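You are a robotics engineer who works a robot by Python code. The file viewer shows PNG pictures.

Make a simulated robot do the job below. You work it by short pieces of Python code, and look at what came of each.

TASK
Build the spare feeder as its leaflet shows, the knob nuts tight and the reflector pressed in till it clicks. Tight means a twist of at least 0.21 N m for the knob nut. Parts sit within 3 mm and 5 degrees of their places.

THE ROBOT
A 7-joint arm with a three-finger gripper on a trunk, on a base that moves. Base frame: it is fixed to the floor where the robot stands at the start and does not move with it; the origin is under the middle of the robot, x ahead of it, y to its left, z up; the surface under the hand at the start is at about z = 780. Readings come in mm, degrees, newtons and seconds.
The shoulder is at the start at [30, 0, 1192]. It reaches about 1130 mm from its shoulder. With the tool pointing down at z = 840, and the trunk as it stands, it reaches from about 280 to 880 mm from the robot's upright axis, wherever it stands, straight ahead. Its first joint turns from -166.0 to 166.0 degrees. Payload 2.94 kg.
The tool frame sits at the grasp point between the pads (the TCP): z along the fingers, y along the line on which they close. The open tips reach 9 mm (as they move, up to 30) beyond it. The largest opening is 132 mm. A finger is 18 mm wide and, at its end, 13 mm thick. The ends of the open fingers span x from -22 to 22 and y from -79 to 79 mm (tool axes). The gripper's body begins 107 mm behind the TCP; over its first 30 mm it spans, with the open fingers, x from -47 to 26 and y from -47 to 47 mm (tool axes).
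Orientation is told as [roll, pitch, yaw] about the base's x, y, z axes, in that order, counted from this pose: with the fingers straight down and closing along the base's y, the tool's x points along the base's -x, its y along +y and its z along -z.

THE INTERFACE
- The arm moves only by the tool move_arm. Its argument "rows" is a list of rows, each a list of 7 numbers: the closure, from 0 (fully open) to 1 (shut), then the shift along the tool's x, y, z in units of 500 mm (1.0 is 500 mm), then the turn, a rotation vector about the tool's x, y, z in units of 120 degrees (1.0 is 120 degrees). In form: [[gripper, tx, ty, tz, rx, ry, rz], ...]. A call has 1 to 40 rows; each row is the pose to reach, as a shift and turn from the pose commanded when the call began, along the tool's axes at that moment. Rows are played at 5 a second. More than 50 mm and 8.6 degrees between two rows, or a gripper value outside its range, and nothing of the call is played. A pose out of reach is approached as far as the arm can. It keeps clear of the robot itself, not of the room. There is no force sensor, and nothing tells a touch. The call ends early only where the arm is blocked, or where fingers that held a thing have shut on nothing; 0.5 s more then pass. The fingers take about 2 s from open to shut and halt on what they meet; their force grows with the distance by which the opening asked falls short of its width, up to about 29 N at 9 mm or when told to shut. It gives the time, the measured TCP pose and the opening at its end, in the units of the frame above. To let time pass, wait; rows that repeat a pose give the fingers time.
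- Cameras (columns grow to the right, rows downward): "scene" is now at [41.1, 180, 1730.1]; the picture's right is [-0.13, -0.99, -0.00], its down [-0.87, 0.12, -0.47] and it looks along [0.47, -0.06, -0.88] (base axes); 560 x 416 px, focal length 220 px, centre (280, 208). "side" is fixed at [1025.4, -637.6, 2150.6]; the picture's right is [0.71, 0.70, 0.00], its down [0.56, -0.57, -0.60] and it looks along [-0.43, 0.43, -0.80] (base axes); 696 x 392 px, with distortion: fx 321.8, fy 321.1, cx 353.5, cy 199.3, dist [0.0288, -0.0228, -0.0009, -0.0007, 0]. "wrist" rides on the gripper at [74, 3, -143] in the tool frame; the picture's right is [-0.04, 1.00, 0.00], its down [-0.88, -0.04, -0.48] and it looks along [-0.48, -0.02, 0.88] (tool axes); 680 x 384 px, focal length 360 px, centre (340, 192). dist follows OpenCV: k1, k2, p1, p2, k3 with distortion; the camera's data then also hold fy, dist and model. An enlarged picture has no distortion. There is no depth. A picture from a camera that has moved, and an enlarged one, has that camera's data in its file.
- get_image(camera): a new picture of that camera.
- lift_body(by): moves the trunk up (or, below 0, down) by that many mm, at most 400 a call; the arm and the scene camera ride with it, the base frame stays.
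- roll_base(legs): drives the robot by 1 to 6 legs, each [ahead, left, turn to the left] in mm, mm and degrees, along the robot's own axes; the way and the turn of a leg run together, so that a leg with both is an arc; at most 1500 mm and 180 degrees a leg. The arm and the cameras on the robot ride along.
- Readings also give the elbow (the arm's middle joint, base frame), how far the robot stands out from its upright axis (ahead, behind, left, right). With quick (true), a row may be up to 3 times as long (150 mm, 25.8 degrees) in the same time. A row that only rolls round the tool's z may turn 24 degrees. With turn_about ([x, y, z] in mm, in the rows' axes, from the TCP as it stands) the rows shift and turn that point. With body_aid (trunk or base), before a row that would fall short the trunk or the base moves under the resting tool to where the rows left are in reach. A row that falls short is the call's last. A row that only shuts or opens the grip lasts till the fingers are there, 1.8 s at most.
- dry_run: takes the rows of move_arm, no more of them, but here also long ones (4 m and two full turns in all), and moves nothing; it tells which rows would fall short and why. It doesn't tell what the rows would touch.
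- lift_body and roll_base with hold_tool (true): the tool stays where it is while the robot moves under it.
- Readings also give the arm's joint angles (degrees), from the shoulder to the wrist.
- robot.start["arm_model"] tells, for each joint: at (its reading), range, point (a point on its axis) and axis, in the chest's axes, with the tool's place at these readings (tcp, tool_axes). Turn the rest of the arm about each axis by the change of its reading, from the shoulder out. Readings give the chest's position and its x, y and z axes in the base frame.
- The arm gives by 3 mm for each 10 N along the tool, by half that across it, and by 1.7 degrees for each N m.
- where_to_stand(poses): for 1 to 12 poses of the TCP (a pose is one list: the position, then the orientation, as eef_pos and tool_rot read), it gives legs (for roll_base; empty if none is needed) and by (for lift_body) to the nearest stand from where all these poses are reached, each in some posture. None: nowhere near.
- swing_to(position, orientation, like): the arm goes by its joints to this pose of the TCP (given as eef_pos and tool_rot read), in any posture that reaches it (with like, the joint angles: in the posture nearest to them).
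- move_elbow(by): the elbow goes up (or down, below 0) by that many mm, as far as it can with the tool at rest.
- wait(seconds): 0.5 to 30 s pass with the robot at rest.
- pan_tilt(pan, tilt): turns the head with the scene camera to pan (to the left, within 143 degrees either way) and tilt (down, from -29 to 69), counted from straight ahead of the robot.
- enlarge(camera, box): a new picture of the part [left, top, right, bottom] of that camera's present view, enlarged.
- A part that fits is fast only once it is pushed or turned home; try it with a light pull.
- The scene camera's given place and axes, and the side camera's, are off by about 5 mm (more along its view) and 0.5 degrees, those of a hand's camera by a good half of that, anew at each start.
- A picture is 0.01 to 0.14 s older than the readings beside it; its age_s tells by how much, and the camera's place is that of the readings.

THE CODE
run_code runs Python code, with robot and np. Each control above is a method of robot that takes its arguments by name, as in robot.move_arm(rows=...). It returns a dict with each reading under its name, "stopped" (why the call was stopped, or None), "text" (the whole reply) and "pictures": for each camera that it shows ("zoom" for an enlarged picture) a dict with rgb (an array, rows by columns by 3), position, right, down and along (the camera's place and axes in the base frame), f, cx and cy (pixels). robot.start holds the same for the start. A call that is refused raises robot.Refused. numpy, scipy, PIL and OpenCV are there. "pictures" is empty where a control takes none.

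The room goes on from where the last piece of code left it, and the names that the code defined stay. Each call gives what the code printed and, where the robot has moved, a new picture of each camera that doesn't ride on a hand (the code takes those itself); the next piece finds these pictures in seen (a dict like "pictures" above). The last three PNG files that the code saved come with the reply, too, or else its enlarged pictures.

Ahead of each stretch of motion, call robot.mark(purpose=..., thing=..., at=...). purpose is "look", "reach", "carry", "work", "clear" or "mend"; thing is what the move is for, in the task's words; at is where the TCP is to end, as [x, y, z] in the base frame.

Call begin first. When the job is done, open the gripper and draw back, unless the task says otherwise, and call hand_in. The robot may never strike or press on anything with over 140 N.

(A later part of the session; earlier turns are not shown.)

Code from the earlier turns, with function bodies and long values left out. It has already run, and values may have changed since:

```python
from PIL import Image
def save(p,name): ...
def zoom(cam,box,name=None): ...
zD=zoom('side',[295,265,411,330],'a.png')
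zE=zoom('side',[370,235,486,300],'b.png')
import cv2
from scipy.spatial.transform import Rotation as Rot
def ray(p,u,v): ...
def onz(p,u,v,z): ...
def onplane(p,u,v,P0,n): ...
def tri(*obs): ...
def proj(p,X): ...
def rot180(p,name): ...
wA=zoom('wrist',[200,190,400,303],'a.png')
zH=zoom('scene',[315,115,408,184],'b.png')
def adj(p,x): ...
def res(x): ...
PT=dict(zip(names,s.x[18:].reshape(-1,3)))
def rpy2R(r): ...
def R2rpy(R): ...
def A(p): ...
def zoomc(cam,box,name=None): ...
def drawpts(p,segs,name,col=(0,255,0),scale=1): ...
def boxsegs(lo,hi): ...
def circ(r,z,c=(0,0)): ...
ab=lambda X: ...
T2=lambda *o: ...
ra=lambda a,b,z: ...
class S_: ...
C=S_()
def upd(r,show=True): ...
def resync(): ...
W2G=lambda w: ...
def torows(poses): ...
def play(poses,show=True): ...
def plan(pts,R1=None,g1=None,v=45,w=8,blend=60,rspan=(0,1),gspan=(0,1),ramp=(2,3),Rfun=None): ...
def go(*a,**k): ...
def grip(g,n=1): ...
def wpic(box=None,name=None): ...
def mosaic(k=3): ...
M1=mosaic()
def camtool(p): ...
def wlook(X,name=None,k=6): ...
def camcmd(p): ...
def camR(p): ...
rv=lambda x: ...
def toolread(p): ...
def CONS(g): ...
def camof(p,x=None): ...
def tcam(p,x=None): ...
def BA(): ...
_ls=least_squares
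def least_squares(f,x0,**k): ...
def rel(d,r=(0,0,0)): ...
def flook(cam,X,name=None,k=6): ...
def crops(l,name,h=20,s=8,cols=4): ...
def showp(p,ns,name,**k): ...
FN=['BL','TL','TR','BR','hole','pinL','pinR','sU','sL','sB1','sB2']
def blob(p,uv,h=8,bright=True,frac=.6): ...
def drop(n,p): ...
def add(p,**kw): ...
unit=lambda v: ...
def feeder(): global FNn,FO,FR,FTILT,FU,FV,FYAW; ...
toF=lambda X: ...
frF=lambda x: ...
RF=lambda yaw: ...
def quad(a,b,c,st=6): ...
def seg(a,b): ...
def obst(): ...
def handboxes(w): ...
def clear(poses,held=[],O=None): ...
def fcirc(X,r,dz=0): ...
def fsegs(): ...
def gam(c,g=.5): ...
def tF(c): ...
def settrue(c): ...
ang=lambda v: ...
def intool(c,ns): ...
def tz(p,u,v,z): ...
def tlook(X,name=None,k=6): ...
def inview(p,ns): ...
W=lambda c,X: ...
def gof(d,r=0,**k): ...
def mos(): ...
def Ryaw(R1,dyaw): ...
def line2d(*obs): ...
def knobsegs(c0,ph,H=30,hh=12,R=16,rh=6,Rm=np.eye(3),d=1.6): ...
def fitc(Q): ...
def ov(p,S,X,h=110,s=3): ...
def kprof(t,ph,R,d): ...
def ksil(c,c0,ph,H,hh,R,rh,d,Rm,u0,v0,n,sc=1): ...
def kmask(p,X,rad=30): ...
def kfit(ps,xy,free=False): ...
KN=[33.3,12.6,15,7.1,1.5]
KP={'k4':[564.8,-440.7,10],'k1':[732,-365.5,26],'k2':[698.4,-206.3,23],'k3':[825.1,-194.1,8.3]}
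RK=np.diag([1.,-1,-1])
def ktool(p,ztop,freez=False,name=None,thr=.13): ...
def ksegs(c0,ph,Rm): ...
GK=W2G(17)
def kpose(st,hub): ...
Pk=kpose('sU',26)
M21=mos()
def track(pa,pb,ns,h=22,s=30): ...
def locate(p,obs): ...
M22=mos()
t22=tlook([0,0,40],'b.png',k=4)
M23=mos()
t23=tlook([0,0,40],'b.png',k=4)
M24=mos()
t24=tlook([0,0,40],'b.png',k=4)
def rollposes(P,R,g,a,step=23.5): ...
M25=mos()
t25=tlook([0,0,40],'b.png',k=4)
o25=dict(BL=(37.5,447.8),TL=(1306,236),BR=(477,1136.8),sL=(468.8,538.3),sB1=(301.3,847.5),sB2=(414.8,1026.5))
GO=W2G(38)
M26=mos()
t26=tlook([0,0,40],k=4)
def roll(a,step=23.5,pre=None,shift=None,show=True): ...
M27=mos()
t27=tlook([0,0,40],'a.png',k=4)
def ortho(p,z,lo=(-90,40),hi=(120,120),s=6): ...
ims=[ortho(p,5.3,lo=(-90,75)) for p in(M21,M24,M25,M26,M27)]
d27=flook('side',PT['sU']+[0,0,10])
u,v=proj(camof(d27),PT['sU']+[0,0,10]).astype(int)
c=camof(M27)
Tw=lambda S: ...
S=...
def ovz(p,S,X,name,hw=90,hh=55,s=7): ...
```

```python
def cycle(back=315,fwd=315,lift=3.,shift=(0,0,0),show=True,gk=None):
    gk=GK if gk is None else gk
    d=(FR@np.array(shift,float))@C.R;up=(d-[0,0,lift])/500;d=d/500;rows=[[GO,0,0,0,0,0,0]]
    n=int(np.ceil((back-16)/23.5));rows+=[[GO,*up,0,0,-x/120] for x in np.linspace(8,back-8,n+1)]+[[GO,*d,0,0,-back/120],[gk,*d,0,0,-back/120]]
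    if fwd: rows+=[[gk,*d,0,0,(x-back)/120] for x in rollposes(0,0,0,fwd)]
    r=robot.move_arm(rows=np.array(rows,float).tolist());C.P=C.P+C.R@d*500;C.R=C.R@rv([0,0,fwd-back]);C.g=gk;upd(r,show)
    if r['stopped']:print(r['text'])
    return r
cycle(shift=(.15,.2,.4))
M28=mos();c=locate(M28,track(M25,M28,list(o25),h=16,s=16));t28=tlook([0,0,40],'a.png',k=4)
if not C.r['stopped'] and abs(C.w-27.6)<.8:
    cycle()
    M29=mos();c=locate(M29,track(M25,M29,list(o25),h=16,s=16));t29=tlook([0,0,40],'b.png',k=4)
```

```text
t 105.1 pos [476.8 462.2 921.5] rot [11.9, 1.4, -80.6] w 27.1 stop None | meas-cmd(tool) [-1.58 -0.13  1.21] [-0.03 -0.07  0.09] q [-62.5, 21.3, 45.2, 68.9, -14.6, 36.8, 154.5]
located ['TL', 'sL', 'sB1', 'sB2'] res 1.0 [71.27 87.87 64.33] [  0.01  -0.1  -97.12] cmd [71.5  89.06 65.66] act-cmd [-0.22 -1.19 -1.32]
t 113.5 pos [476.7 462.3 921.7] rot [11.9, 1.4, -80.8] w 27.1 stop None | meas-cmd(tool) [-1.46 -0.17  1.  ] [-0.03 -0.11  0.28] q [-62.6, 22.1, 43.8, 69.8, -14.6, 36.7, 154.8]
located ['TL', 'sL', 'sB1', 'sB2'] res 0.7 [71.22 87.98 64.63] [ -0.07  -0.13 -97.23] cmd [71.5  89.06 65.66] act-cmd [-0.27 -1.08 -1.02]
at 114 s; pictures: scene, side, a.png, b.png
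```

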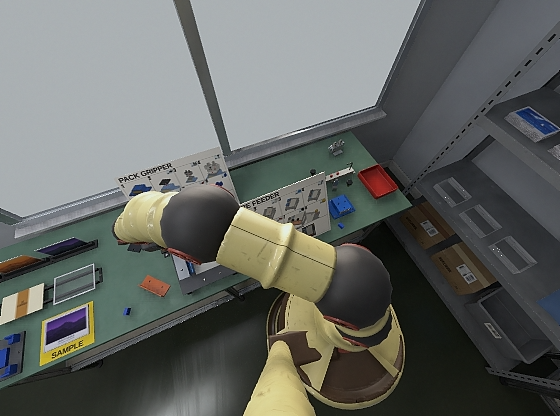

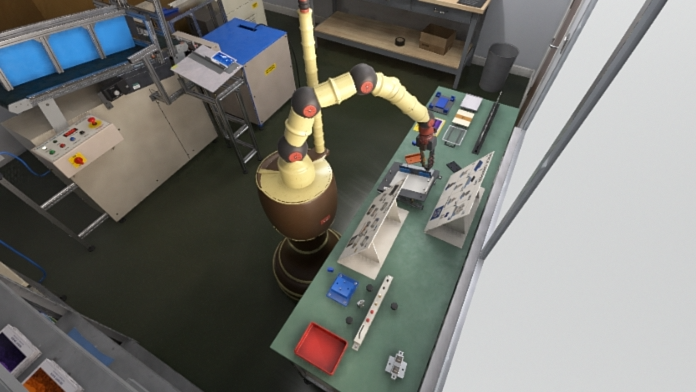

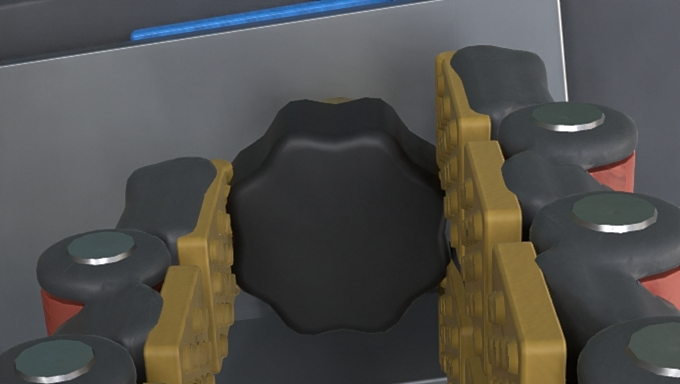

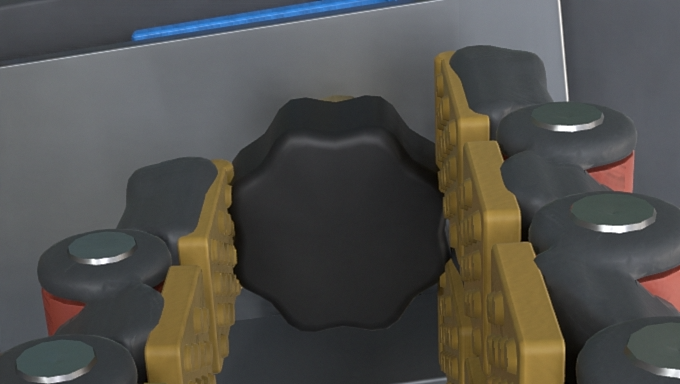

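```python
from scipy.ndimage import map_coordinates,gaussian_filter
def kedge(p,x0,ph0=22.5,name=None,fixz=False):
    c=tcam(p);g=gaussian_filter(np.log(np.asarray(p['rgb']).astype(float).mean(2)+8),.9)
    tf=np.radians(np.linspace(125,235,45));tn=np.radians(np.r_[np.linspace(-52,-18,14),np.linspace(18,52,14)])
    def pts(x,dr=0):
        L=[]
        for t,z in((tf,KN[0]-.5),(tn,KN[0]-KN[1])):
            r=kprof(t,x[3],KN[2],KN[4])+dr;L.append(np.c_[r*np.cos(t),r*np.sin(t),z+0*t]@RK.T+x[:3])
        return proj(c,np.vstack(L))
    sm=lambda uv:map_coordinates(g,[uv[...,1]-.5,uv[...,0]-.5],order=1,mode='nearest')
    sc=lambda x,d=.2:-np.clip(np.abs(sm(pts(x,d))-sm(pts(x,-d))),0,.5).mean()
    best=min((sc(np.r_[x0[0]+a,x0[1]+b,x0[2],ph0+q],.35),a,b,q) for a in np.arange(-2.5,2.6,.3) for b in(-.8,-.4,0,.4,.8) for q in range(-21,23,3))
    x=np.r_[x0[0]+best[1],x0[1]+best[2],x0[2],ph0+best[3]]
    for it in range(3):
        ds=np.arange(-.6,.61,.04);Gd=np.abs(np.array([sm(pts(x,d+.08))-sm(pts(x,d-.08)) for d in ds]));k=Gd.argmax(0)
        p0=pts(x);E=p0+(pts(x,1)-p0)*ds[k][:,None];nr=pts(x,1)-p0;nr/=np.linalg.norm(nr,axis=1)[:,None]
        s=_ls(lambda y:np.r_[((pts(y)-E)*nr).sum(1),(y[2]-x0[2])*(100 if fixz else .01)],x,loss='soft_l1');x=s.x
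    if name: drawpts(gam(c,.7),ksegs(x[:3],x[3],RK),name,scale=2)
    return x
for t_,M_ in((t22,M22),(t23,M23),(t24,M24),(t25,M25),(t26,M26),(t27,M27),(t28,M28),(t29,M29)):
    x=kedge(t_,[0,0,56]);c=camof(M_);o,d=c['position'],unit(c['tP']+c['tR']@(x[:3]-[0,0,27])-c['position']);o=toF(o);d=d@FR
    tt=(np.array([71.6,88.35])-o[:2])@d[:2]/(d[:2]@d[:2]);print(x,W(c,x[:3]),'on-axis hub',(o+d*tt)[2]-27)
```

```text
[-0.56  0.21 55.67 21.93] [72.18 87.65 20.04] on-axis hub 19.677637993207213
[-0.56  0.21 55.68 21.86] [72.14 87.83 13.32] on-axis hub 12.769372844733738
[-0.52  0.21 55.85 21.83] [71.85 88.25 10.8 ] on-axis hub 10.288748893542845
[-0.52  0.21 56.02 21.81] [71.45 88.54  9.78] on-axis hub 9.427698586984206
[-1.08  0.27 55.15 21.7 ] [71.8  88.29  9.89] on-axis hub 9.264698459273916
[ 0.99  0.23 55.74 22.13] [71.5  88.44  8.63] on-axis hub 8.341811228438104
[ 0.72  0.18 56.44 21.85] [71.53 88.47  7.9 ] on-axis hub 7.552031838809825
[ 0.61  0.24 57.55 22.1 ] [71.45 88.44  7.08] on-axis hub 6.8091986853411015
at 114 s; pictures: none, as the robot has not moved
```

```python
def kstate(ref,ns,name=None,z0=58):
    M=mos();c=locate(M,track(ref,M,ns,h=16,s=16));t=tlook([0,0,40],k=4);x=kedge(t,[0,0,z0],name=name);print('knob in tool',x,'hub',W(c,x[:3]));return M,t
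cycle(shift=(0,.1,.7))
M30,t30=kstate(M25,list(o25),'a.png')
```

```text
t 122.2 pos [476.5 462.5 924. ] rot [11.9, 1.4, -80.0] w 27.1 stop None | meas-cmd(tool) [-1.27  0.16 -0.58] [-0.01  0.06 -0.5 ] q [-62.6, 21.7, 43.9, 69.9, -14.6, 36.7, 154.0]
located ['BL', 'TL', 'sL', 'sB1', 'sB2'] res 1.2 [71.58 89.2  67.23] [ -0.03   0.08 -96.44] cmd [71.5  89.16 66.36] act-cmd [0.08 0.04 0.88]
knob in tool [-0.79  0.1  60.78 30.9 ] hub [71.57 88.49  6.45]
at 122 s; pictures: scene, side, a.png
```

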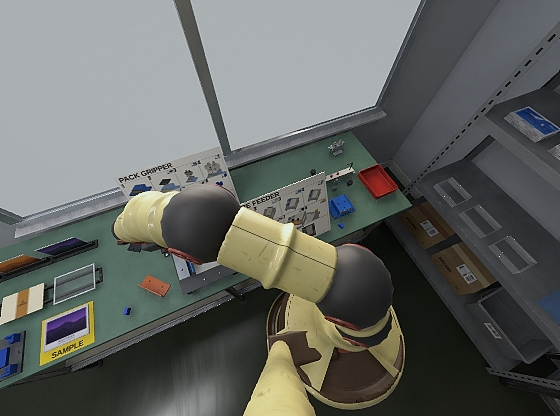

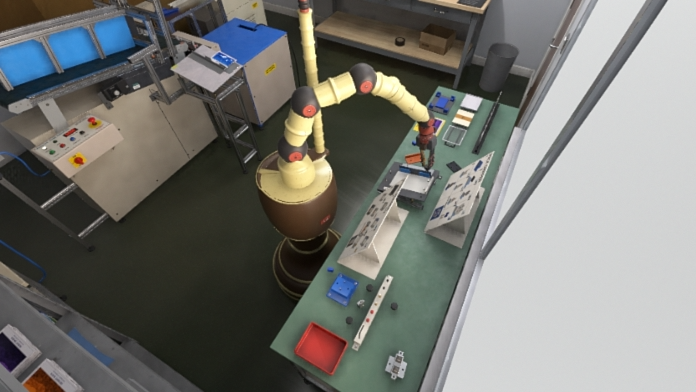

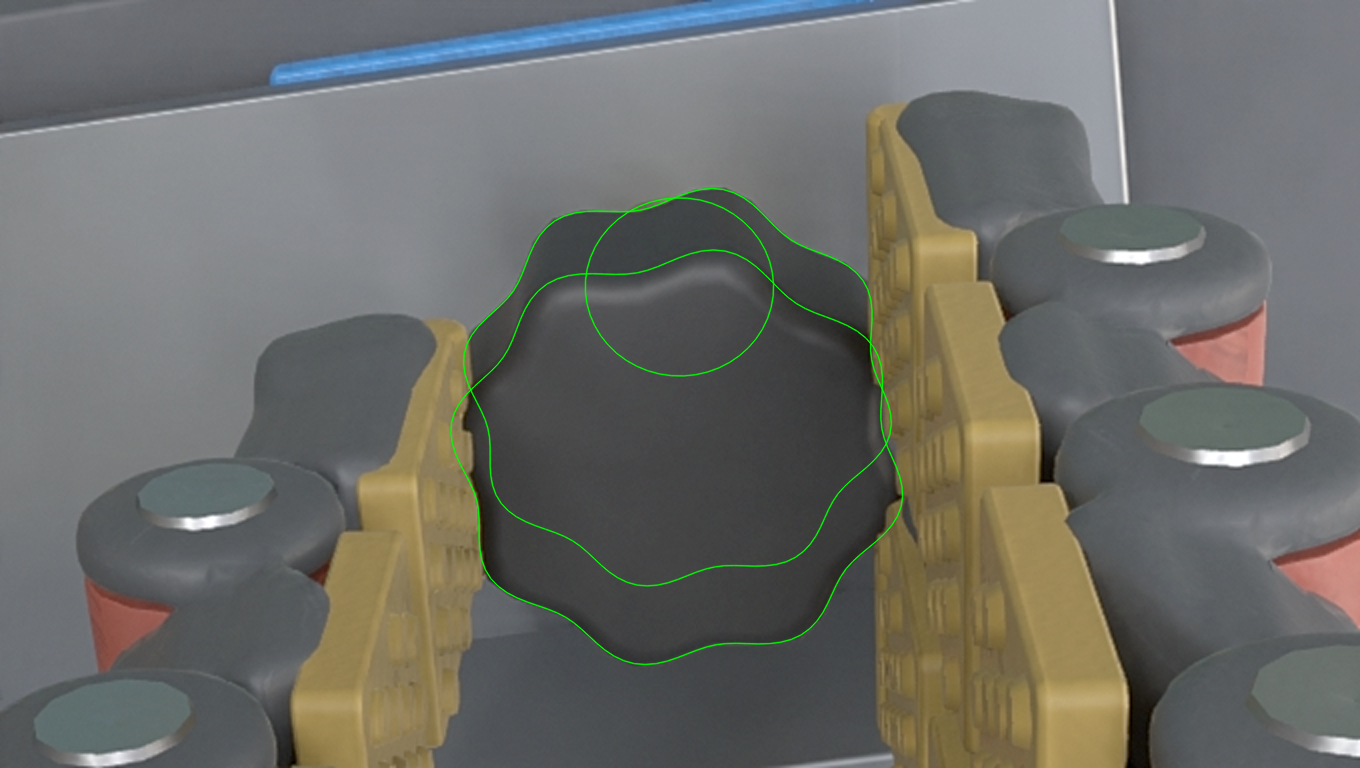

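```python
def regrip(back,down,go_=None,lift=0):
    go_=W2G(36) if go_ is None else go_;rows=[[go_,0,0,0,0,0,0]];n=int(np.ceil(abs(back)/23.5))
    rows+=[[go_,0,0,0,0,0,-x/120] for x in np.linspace(0,back,n+1)[1:]]+[[go_,0,0,down*f/500,0,0,-back/120] for f in(.6,1)]+[[GK,0,0,down/500,0,0,-back/120]]
    r=robot.move_arm(rows=np.array(rows,float).tolist());C.P=C.P+C.R@[0,0,down];C.R=C.R@rv([0,0,-back]);C.g=GK;upd(r)
regrip(32,7)
M31=mos();t31=tlook([0,0,40],k=4);print(kedge(t31,[0,0,53],0,name='a.png'))
roll(8)
M32=mos();t32=tlook([0,0,40],k=4);print(kedge(t32,[0,0,53],0,name='b.png'));wpic(name='c.png')
lag=lambda p:np.degrees(Rot.from_matrix(p['R'].T@toolread(p)[1]).as_rotvec())
for p in(M25,M26,M27,M28,M29,M30,M31,M32):print(lag(p))
```

```text
t 124.8 pos [478.3 463.2 915.7] rot [10.7, -5.1, -49.1] w 27.9 stop None | meas-cmd(tool) [-1.08 -0.32  0.94] [ 0.17 -0.07 -0.04] q [-62.4, 23.4, 42.3, 70.8, -14.6, 35.9, 122.5]
[-0.26  0.2  52.25 -1.04]
t 125.8 pos [478.4 463.2 916. ] rot [11.1, -3.6, -56.6] w 27.9 stop None | meas-cmd(tool) [-1.19 -0.03  0.66] [ 0.33 -0.05 -0.42] q [-62.4, 22.5, 44.2, 69.2, -14.4, 36.6, 129.9]
[-0.08  0.27 52.47  6.2 ]
[ 0.1  -0.08 -0.1 ]
[ 0.05 -0.34 -0.32]
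[ 0.22 -0.14  0.14]
[-0.01 -0.14  0.12]
[ 0.04 -0.14  0.27]
[ 0.    0.01 -0.52]
[ 0.26 -0.05 -0.04]
[ 0.36 -0.06 -0.39]
at 126 s; pictures: scene, side, a.png, b.png, c.png
```

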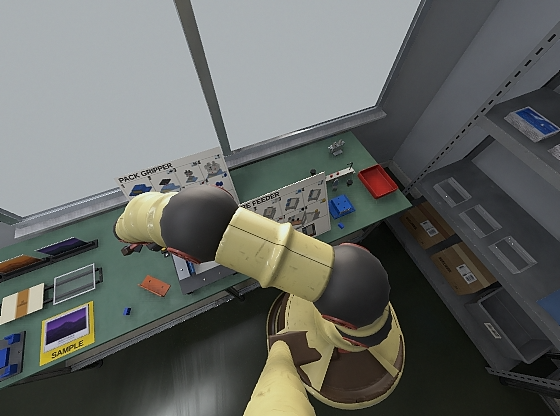

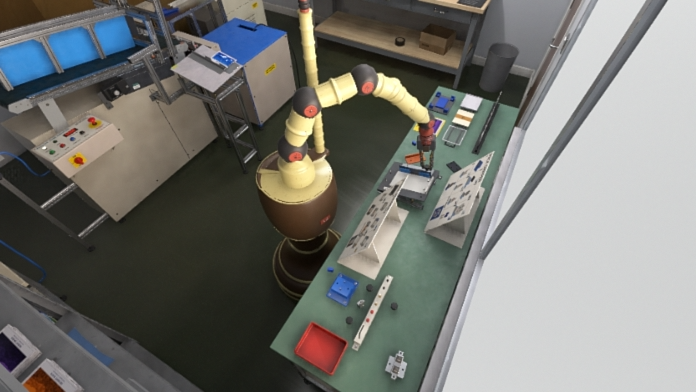

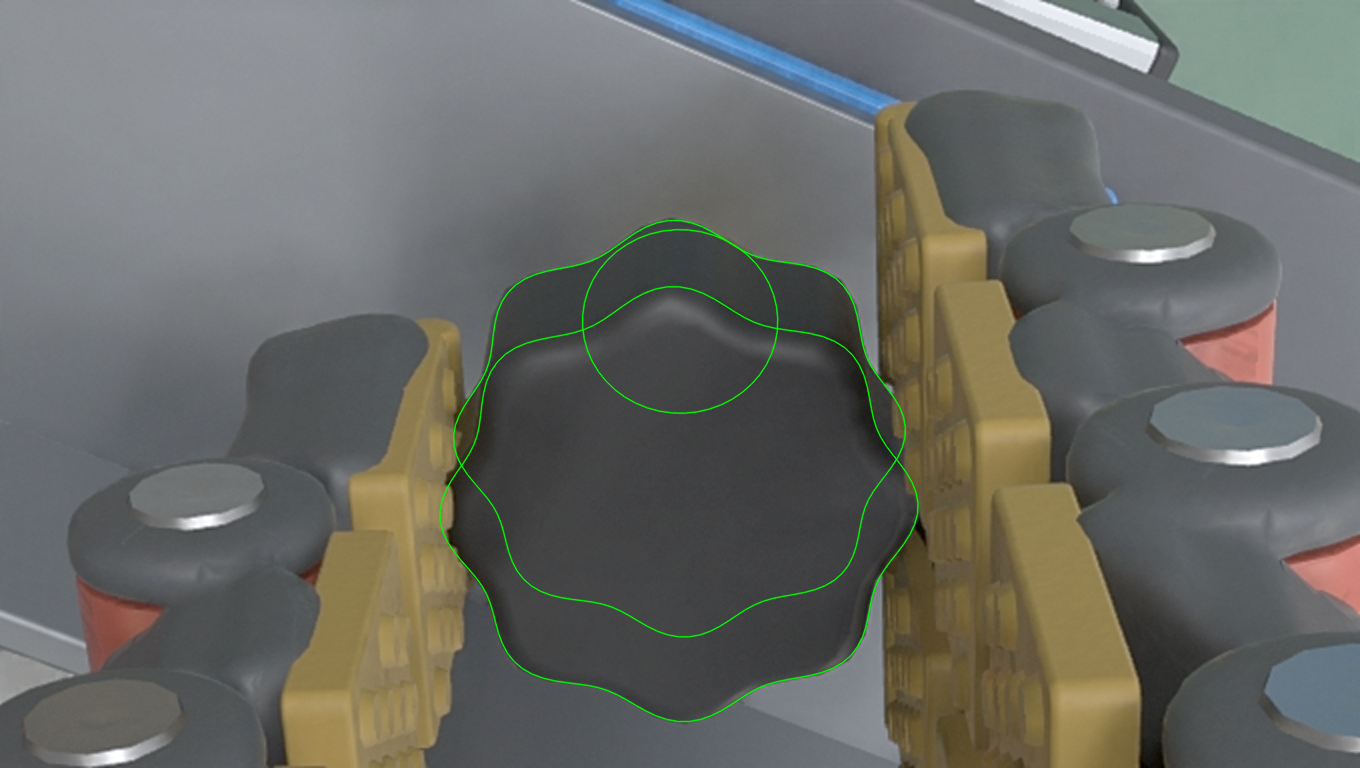

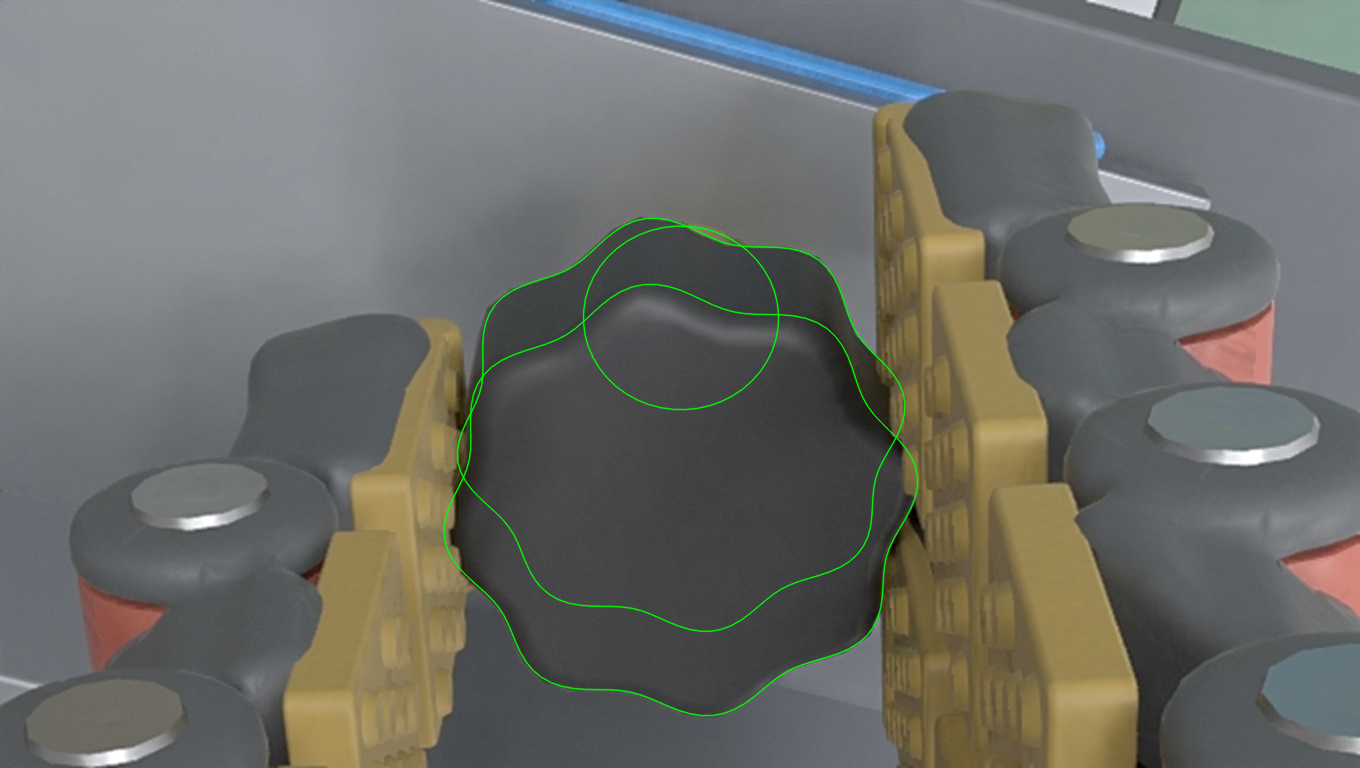

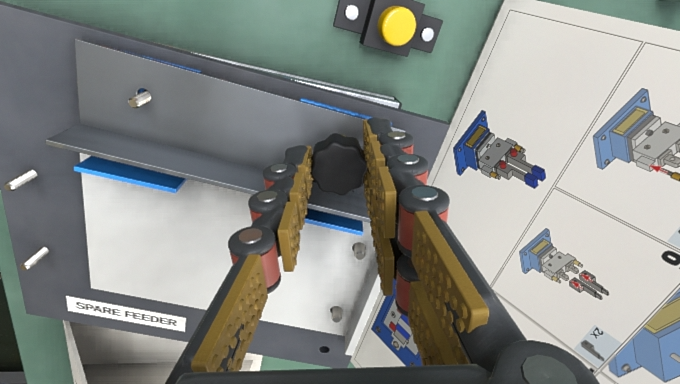

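```python
C.g=1.0;roll(22,step=10)
M33=mos();t33=tlook([0,0,40],k=4);print(kedge(t33,[0,0,53],25,name='b.png'),lag(M33))
```

```text
t 126.9 pos [478.  464.2 917.1] rot [11.9, 1.0, -78.1] w 27.9 stop None | meas-cmd(tool) [-0.03  0.45 -0.43] [ 0.03  0.06 -0.44] q [-62.5, 21.7, 45.6, 68.4, -14.5, 36.5, 152.0]
[-0.65  0.15 53.06 28.31] [ 0.1  -0.02 -0.46]
at 127 s; pictures: scene, side, b.png
```

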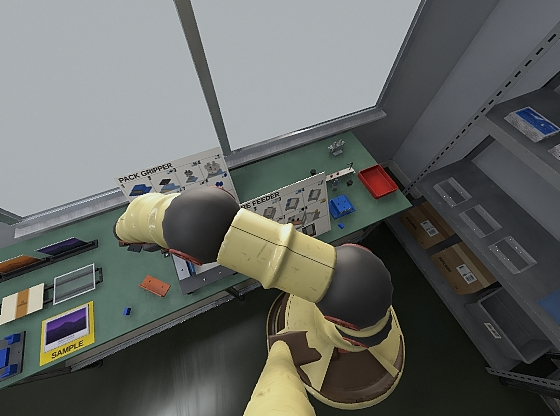

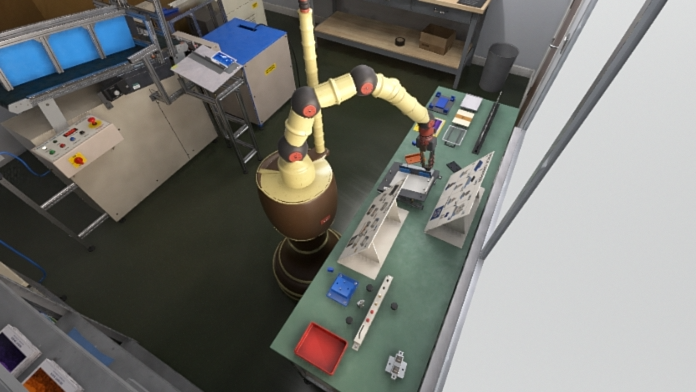

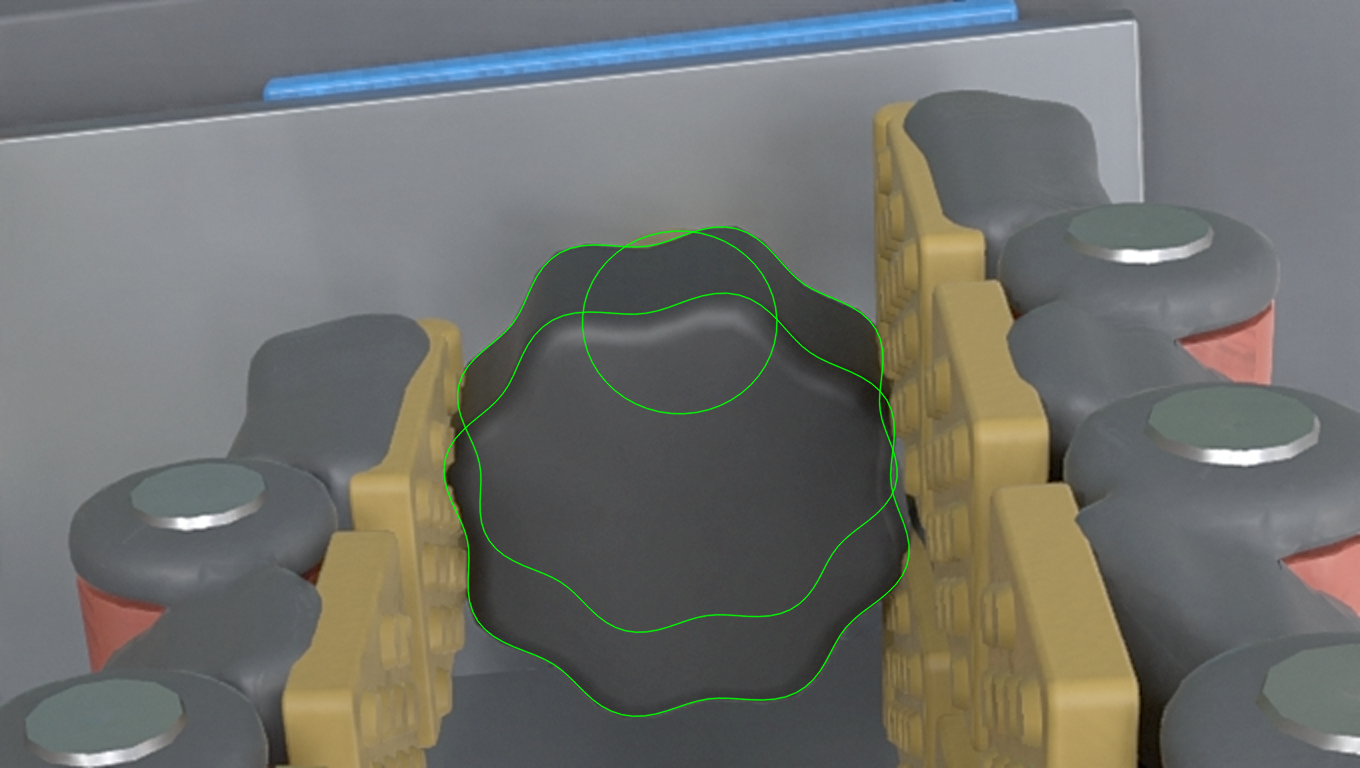

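```python
T3=lambda *o: tri(*[(camof(p),u,v) for p,u,v in o])
for n,o in dict(rack_near_r=[(M1,930,785),(zH,315,229)],rack_far_r=[(M1,948,823),(zH,302,208)],rack_l=[(zD,548,67),(zE,101,246)],rack_l2=[(zD,583,87),(zE,134,264)],hexbend=[(M1,972,876),(zH,309,179)],hexend=[(M1,1036,862),(zH,279,187)],greytop=[(M1,1184,700),(zH,224,274),(wA,398,359)],
   tray1=[(M1,880,770),(zH,347,236)],tray2=[(M1,748,458),(zH,443,378)]).items():
    X,e=T3(*o);print(n,ab(X),e)
for k,v in KP.items():print(k,ab(np.r_[v[:2],0]))
print([ab(PT[n]) for n in('red1','red2','y1','y2','L1tr','L1tl','L1br')])
def orthoab(p,z,lo,hi,s=2.5):
    c=camof(p);src=np.float32([[0,0],[1,0],[1,1],[0,1]]);Wd,Hd=int((hi[1]-lo[1])*s),int((hi[0]-lo[0])*s)
    dst=np.float32([proj(c,ra(hi[0]-b*(hi[0]-lo[0]),hi[1]-a*(hi[1]-lo[1]),z))-.5 for a,b in src]);Hm=cv2.getPerspectiveTransform(np.float32(src*[Wd,Hd]-.5),dst)
    return cv2.warpPerspective(np.asarray(p['rgb']).astype(np.uint8),Hm,(Wd,Hd),flags=cv2.INTER_CUBIC|cv2.WARP_INVERSE_MAP)
dd=flook('side',[720,-280,800],k=4);Image.fromarray(orthoab(dd,810,(480,-680),(800,-280),3)).save('a.png')
```

```text
rack_near_r [ 650.69 -614.54  813.55] [0.8, 0.8]
rack_far_r [ 672.05 -612.42  820.2 ] [0.5, 0.5]
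rack_l [ 804.77 -897.86 2148.81] [0.0, 0.0]
rack_l2 [ 804.77 -897.86 2148.81] [0.0, 0.0]
hexbend [ 665.47 -594.93  870.12] [0.4, 0.4]
hexend [ 666.92 -564.25  871.07] [0.3, 0.3]
greytop [ 612.71 -477.7   856.23] [0.6, 0.6, 0.4]
tray1 [ 629.84 -632.72  818.04] [1.4, 1.4]
tray2 [ 468.67 -629.6   799.05] [3.5, 3.5]
k4 [ 417.39 -582.24    0.  ]
k1 [ 599.02 -557.3     0.  ]
k2 [ 611.74 -395.09    0.  ]
k3 [ 736.73 -419.16    0.  ]
[array([ 666.28, -524.25,  821.13]), array([ 666.02, -486.32,  821.64]), array([ 666.18, -448.6 ,  831.32]), array([ 666.3 , -410.62,  831.48]), array([ 567.51, -343.21, 1045.03]), array([ 562.69,   76.07, 1044.96]), array([ 418.19, -345.55,  782.59])]
at 127 s; pictures: a.png
```

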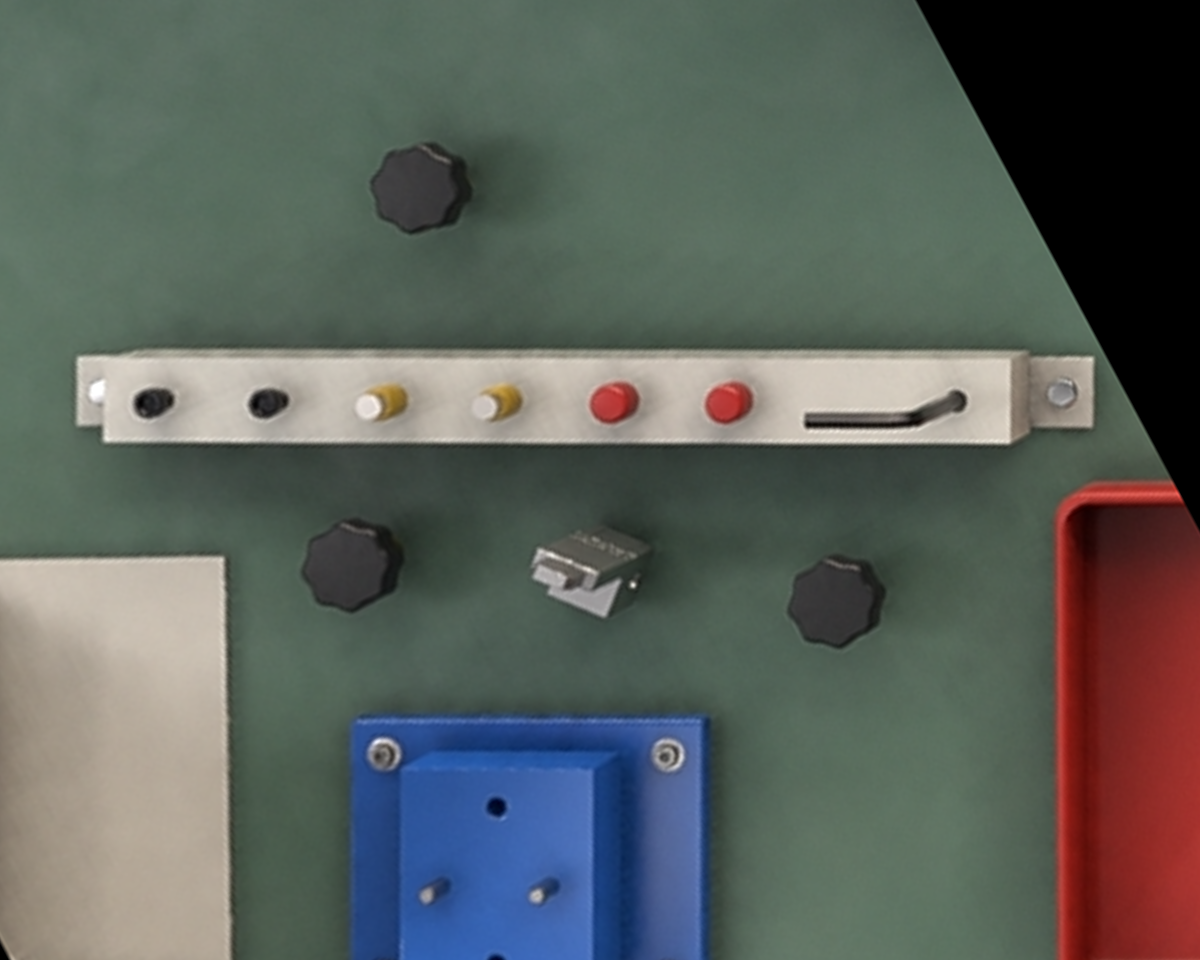

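```python
def boxcloud(a0,a1,b0,b1,z0,z1): return np.vstack([quad(ra(a0,b0,z),ra(a1,b0,z),ra(a0,b1,z),5) for z in np.linspace(z0,z1,int((z1-z0)/12)+1)]+[quad(ra(a0,b0,z1),ra(a1,b0,z1),ra(a0,b1,z1),5)])
CL=np.vstack([boxcloud(651,682,-618,-314,812,812),boxcloud(659,674,-532,-325,822,833),boxcloud(663,669,-600,-562,815,873),boxcloud(594,626,-493,-465,800,858),boxcloud(470,640,-645,-631,815,815),boxcloud(470,540,-482,-414,820,835)])
_ob=obst
def obst(): O=_ob();O['clutter']=CL;return O
Csave=C.P.copy();C.P=np.array([0,0,2000.])
for k in('k1','k2','k3'):
    print(k,[(y,[v[0] for n,v in clear([(np.r_[KP[k][:2],z],rpy2R([0,0,y]),W2G(40)) for z in(832,856,880)]).items() if n in('L1','clutter')]) for y in range(-60,151,15)])
for st in('sL','sB1','sB2'):
    print(st,[(a,clear([(kpose(st,3),RF(a),W2G(38))])['L1'][0]) for a in range(60,200,15)])
print('hole',[(a,clear([(PT['hole']+FNn*z,RF(a),W2G(30)) for z in(32,60,90)])['L1'][0]) for a in range(-180,180,15)])
C.P=Csave
```

```text
k1 [(-60, [118, 12]), (-45, [118, 11]), (-30, [129, 12]), (-15, [145, 15]), (0, [157, 18]), (15, [157, 22]), (30, [157, 18]), (45, [157, 17]), (60, [157, 19]), (75, [157, 15]), (90, [157, 14]), (105, [157, 14]), (120, [157, 14]), (135, [157, 15]), (150, [157, 18])]
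k2 [(-60, [8, 1]), (-45, [0, 0]), (-30, [0, 0]), (-15, [0, 3]), (0, [4, 9]), (15, [20, 16]), (30, [15, 23]), (45, [20, 15]), (60, [21, 9]), (75, [18, 6]), (90, [16, 4]), (105, [21, 5]), (120, [20, 4]), (135, [20, 5]), (150, [21, 8])]
k3 [(-60, [102, 16]), (-45, [102, 17]), (-30, [93, 21]), (-15, [87, 27]), (0, [86, 36]), (15, [90, 33]), (30, [102, 25]), (45, [102, 18]), (60, [102, 14]), (75, [102, 13]), (90, [102, 13]), (105, [102, 16]), (120, [102, 13]), (135, [102, 12]), (150, [102, 14])]
sL [(60, 180), (75, 164), (90, 154), (105, 153), (120, 151), (135, 156), (150, 169), (165, 185), (180, 188), (195, 187)]
sB1 [(60, 138), (75, 146), (90, 142), (105, 130), (120, 125), (135, 125), (150, 126), (165, 125), (180, 127), (195, 130)]
sB2 [(60, 77), (75, 85), (90, 92), (105, 86), (120, 80), (135, 73), (150, 69), (165, 67), (180, 67), (195, 71)]
hole [(-180, 9), (-165, 20), (-150, 14), (-135, 13), (-120, 14), (-105, 12), (-90, 18), (-75, 14), (-60, 8), (-45, 13), (-30, 14), (-15, 11), (0, 9), (15, 20), (30, 2), (45, 0), (60, 0), (75, 0), (90, 13), (105, 14), (120, 8), (135, 13), (150, 14), (165, 11)]
at 127 s; pictures: none, as the robot has not moved
```

```python
kx=np.array(KP['k1'][:2]);Rk=rpy2R([0,0,50]);g0=C.g;C.g=W2G(35)
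ps=plan([C.P+FNn*55,ra(675,130,985),ra(675,-400,975),np.r_[kx,935],np.r_[kx,854]],Rk,g1=W2G(40),blend=[26,90,90,30],rspan=(.06,.88),gspan=(.5,.52));cl=clear(ps);print(len(ps),cl);C.g=g0
assert cl['L1'][0]>30 and cl['L2'][0]>30 and cl['clutter'][0]>15
robot.mark(purpose='clear',thing='first knob nut',at=(C.P+FNn*45).tolist())
grip(W2G(35))
robot.mark(purpose='reach',thing='second knob nut',at=[*kx.tolist(),835])
play(ps)
tk=tlook([0,0,50],k=4);zt=(camof(tk)['tP'][2]+C.P[2])/2-779.4;print(zt,kedge(tk,[0,0,zt],name='a.png'),kedge(tk,[0,0,zt],fixz=True));wpic(name='b.png');s34=flook('scene',[450,363,840],'c.png',k=5);print(toolread(tk)[0]-C.P)
```

```text
26 {'L1': (52, 6.5, 0), 'L2': (90, 8, 5), 'feeder': (37, -0.5, 5), 'studs': (25, -0.5, 5), 'clutter': (17, 24.5, 3)}
t 127.6 pos [476.1 465.5 916.4] rot [11.8, 0.9, -78.5] w 34.8 stop None | meas-cmd(tool) [ 1.61 -1.27 -0.05] [ 0.12 -0.12 -0.07] q [-62.6, 21.8, 45.5, 68.3, -14.6, 36.7, 152.6]
t 134.0 pos [ 731.9 -366.6  852.4] rot [0.1, 0.1, 49.9] w 39.4 stop None | meas-cmd(tool) [ 0.91 -0.63  1.6 ] [-0.1  0.1  0.1] q [23.3, 30.9, 41.9, 65.6, 0.1, 41.4, -73.3]
73.69100837421468 [ 0.33  1.79 75.22 21.1 ] [ 0.9   1.79 73.69 21.28]
[ 0.9  -0.85 -1.82]
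at 134 s; pictures: scene, side, a.png, b.png, c.png
```

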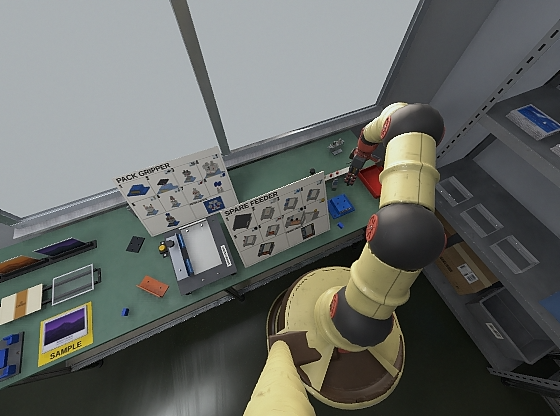

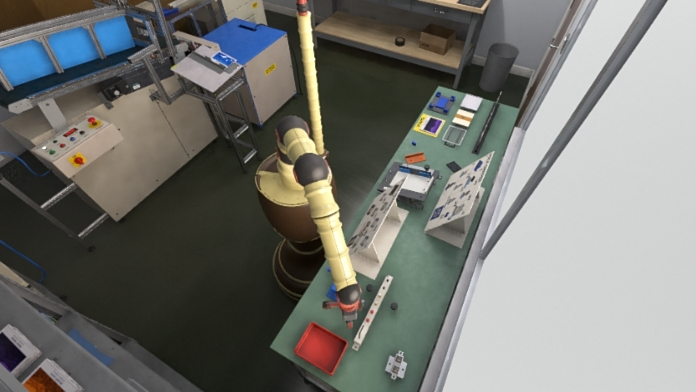

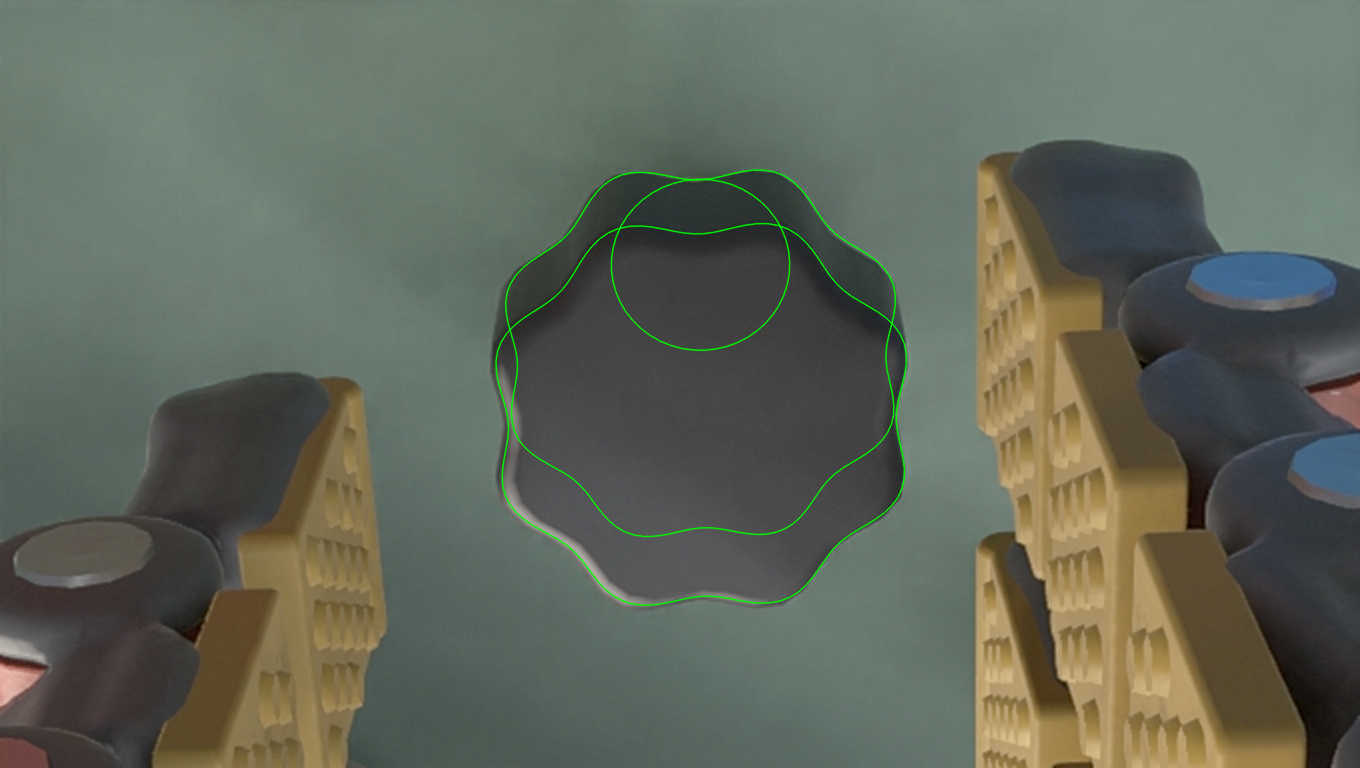

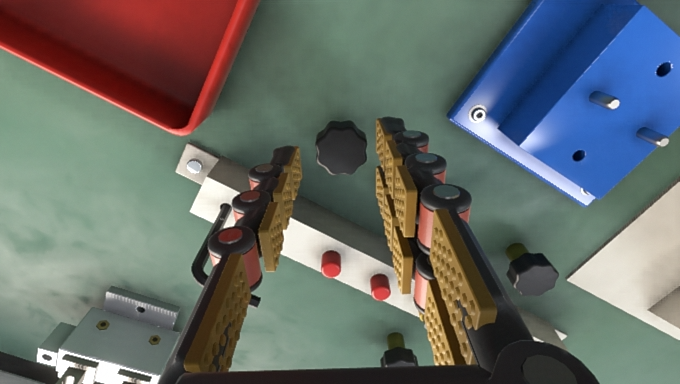

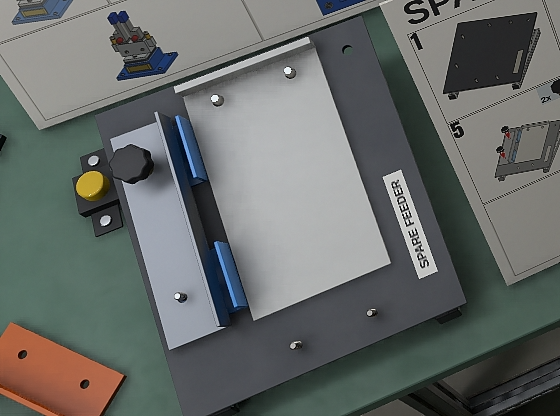

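```python
P1,R1=rel([.6,1.4,18.8])
ps=plan([P1],R1,v=20);play(ps+[(P1,R1,GK)])
tk2=tlook([0,0,40],k=4);kt=kedge(tk2,[0,0,55.5]);print(kt)
assert 26<C.w<29 and np.hypot(*kt[:2])<1.2
OFF=np.array([.1,-.65,-.7])
def kpose(st,hub): s=toF(PT[st]);return frF(np.array([s[0],s[1],hub])-OFF)-Rk@kt[:3]
Rk=RF(228);Pk=kpose('sL',23)
ps=plan([C.P+[0,0,105],ra(440,-400,1020),ra(430,110,1020),Pk+FNn*55,Pk],Rk,blend=[35,100,90,26],rspan=(.07,.95),w=8.3,Rfun=Ryaw(Rk,194));cl=clear(ps,[([-15,-15,22],[15,15,56])]);print(len(ps),cl)
assert cl['L1'][0]>26 and cl['clutter'][0]>12
robot.mark(purpose='carry',thing='second knob nut',at=kpose('sL',11).tolist())
play(ps)
M35=mos();wpic(name='a.png');t35=tlook([0,0,40],k=4);print(kedge(t35,[0,0,55.5]));drawpts(gam(camof(t35),.7),fsegs()+[fcirc(PT['sL'],3,-13.5)],'b.png',scale=2);showp(M35,inview(M35,FN+['oh1','oh2']),'c.png',h=40,s=4);print(tF(camof(M35)),toF(C.P))
```

```text
t 136.0 pos [ 730.8 -367.1  835.1] rot [0.3, 0.0, 49.8] w 27.4 stop None | meas-cmd(tool) [ 1.4  -1.51  0.1 ] [-0.3 -0.   0.2] q [23.4, 32.4, 42.3, 65.1, 0.2, 40.2, -73.4]
[-1.22  0.42 58.37 22.05]
Traceback (most recent call last):
  File "code74", line 5, in <module>
    assert 26<C.w<29 and np.hypot(*kt[:2])<1.2
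           ^^^^^^^^^^^^^^^^^^^^^^^^^^^^^^^^^^^
AssertionError
at 136 s; pictures: scene, side, 500_zoom.png
```

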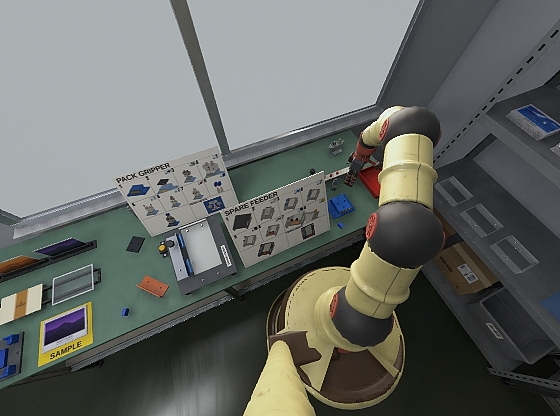

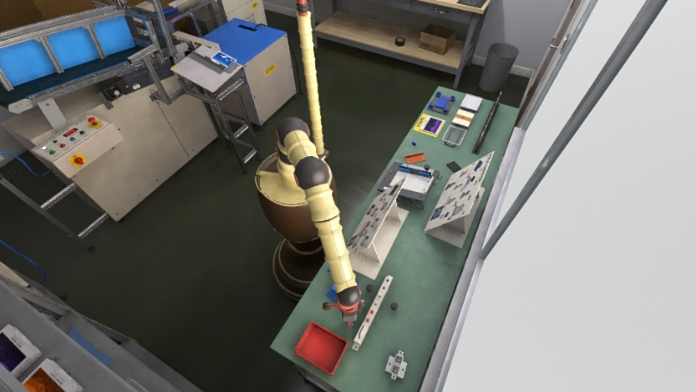

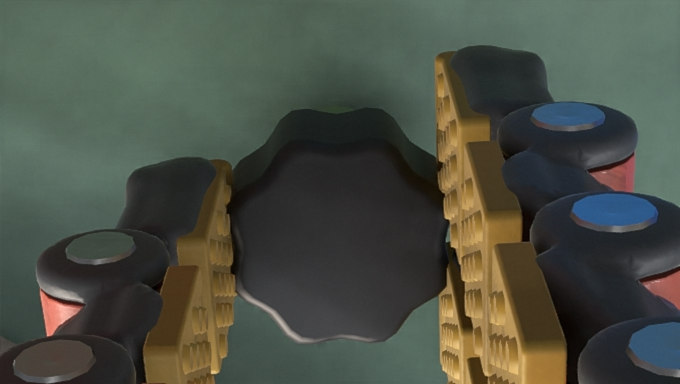

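```python
kt=np.array([-.3,.2,55.7])
OFF=np.array([.1,-.65,-.7])
def kpose(st,hub): s=toF(PT[st]);return frF(np.array([s[0],s[1],hub])-OFF)-Rk@kt[:3]
Rk=RF(228);Pk=kpose('sL',23)
ps=plan([C.P+[0,0,105],ra(440,-400,1020),ra(430,110,1020),Pk+FNn*55,Pk],Rk,blend=[35,100,90,26],rspan=(.07,.95),w=8.3,Rfun=Ryaw(Rk,194));cl=clear(ps,[([-15,-15,22],[15,15,56])]);print(len(ps),cl)
assert cl['L1'][0]>26 and cl['clutter'][0]>12
robot.mark(purpose='carry',thing='second knob nut',at=kpose('sL',11).tolist())
play(ps)
M35=mos();wpic(name='a.png');t35=tlook([0,0,40],k=4);print(kedge(t35,[0,0,55.5]));drawpts(gam(camof(t35),.7),fsegs()+[fcirc(PT['sL'],3,-13.5)],'b.png',scale=2);showp(M35,inview(M35,FN+['oh1','oh2']),'c.png',h=40,s=4);print(tF(camof(M35)),toF(C.P))
```

```text
27 {'L1': (47, 7.5, 9), 'L2': (225, 26, 9), 'feeder': (23, 26, 9), 'studs': (4, 26, 9), 'clutter': (26, -0.5, 3)}
Traceback (most recent call last):
  File "code75", line 9, in <module>
    play(ps)
    ~~~~^^^^
  File "code14", line 17, in play
    ch=poses[i:i+40];r=robot.move_arm(rows=torows(ch))
                       ~~~~~~~~~~~~~~^^^^^^^^^^^^^^^^^
Refused: row 4 steps farther than a row can; nothing moved
at 136 s; pictures: scene, side
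```

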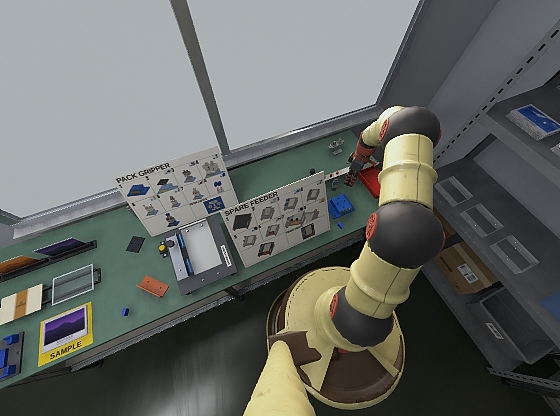

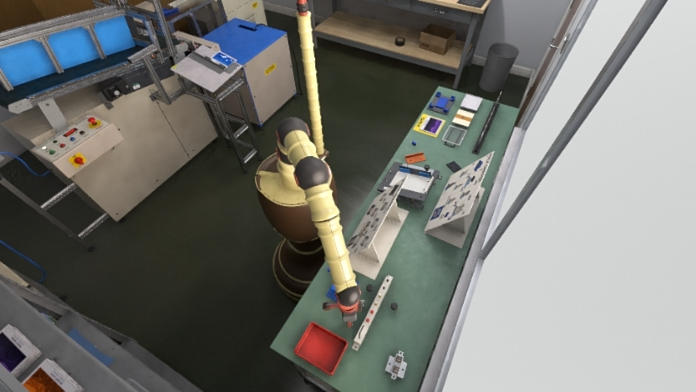

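```python
def torows(poses):
    rows=[];last=np.zeros(3)
    for P,R,g in poses:
        r=np.degrees(Rot.from_matrix(C.R.T@R).as_rotvec());n=np.linalg.norm(r)
        if n>1e-6: r=min((r,r*(1-360/n)),key=lambda x:np.linalg.norm(x-last))
        last=r;rows.append([float(g),*(((P-C.P)@C.R)/500).tolist(),*(r/120).tolist()])
    return rows
ps=plan([C.P+[0,0,105],ra(440,-400,1020),ra(430,110,1020),Pk+FNn*55,Pk],Rk,blend=[35,100,90,26],rspan=(.07,.95),w=7.0,Rfun=Ryaw(Rk,194));cl=clear(ps,[([-15,-15,22],[15,15,56])]);print(len(ps),cl)
assert cl['L1'][0]>26 and cl['clutter'][0]>12
play(ps)
M35=mos();wpic(name='a.png');t35=tlook([0,0,40],k=4);print(kedge(t35,[0,0,55.5]));drawpts(gam(camof(t35),.7),fsegs()+[fcirc(PT['sL'],3,-13.5)],'b.png',scale=2);showp(M35,inview(M35,FN+['oh1','oh2']),'c.png',h=40,s=4);print(tF(camof(M35)),toF(C.P))
```

```text
30 {'L1': (46, 8.5, 9), 'L2': (225, 29, 9), 'feeder': (23, 29, 9), 'studs': (4, 29, 9), 'clutter': (26, -0.5, 3)}
t 143.2 pos [373.3 432.7 912.8] rot [9.0, 7.9, -114.9] w 27.4 stop None | meas-cmd(tool) [1.17 2.5  1.09] [-0.01 -0.07 -0.15] q [-70.7, 15.1, 44.1, 83.6, -19.1, 31.4, -157.7]
[-0.49  0.14 55.94 21.19]
(array([-36.88,  88.93,  78.48]), array([  -0.  ,   -0.17, -131.87])) [-38.54  89.11  79.4 ]
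at 143 s; pictures: scene, side, a.png, b.png, c.png
```

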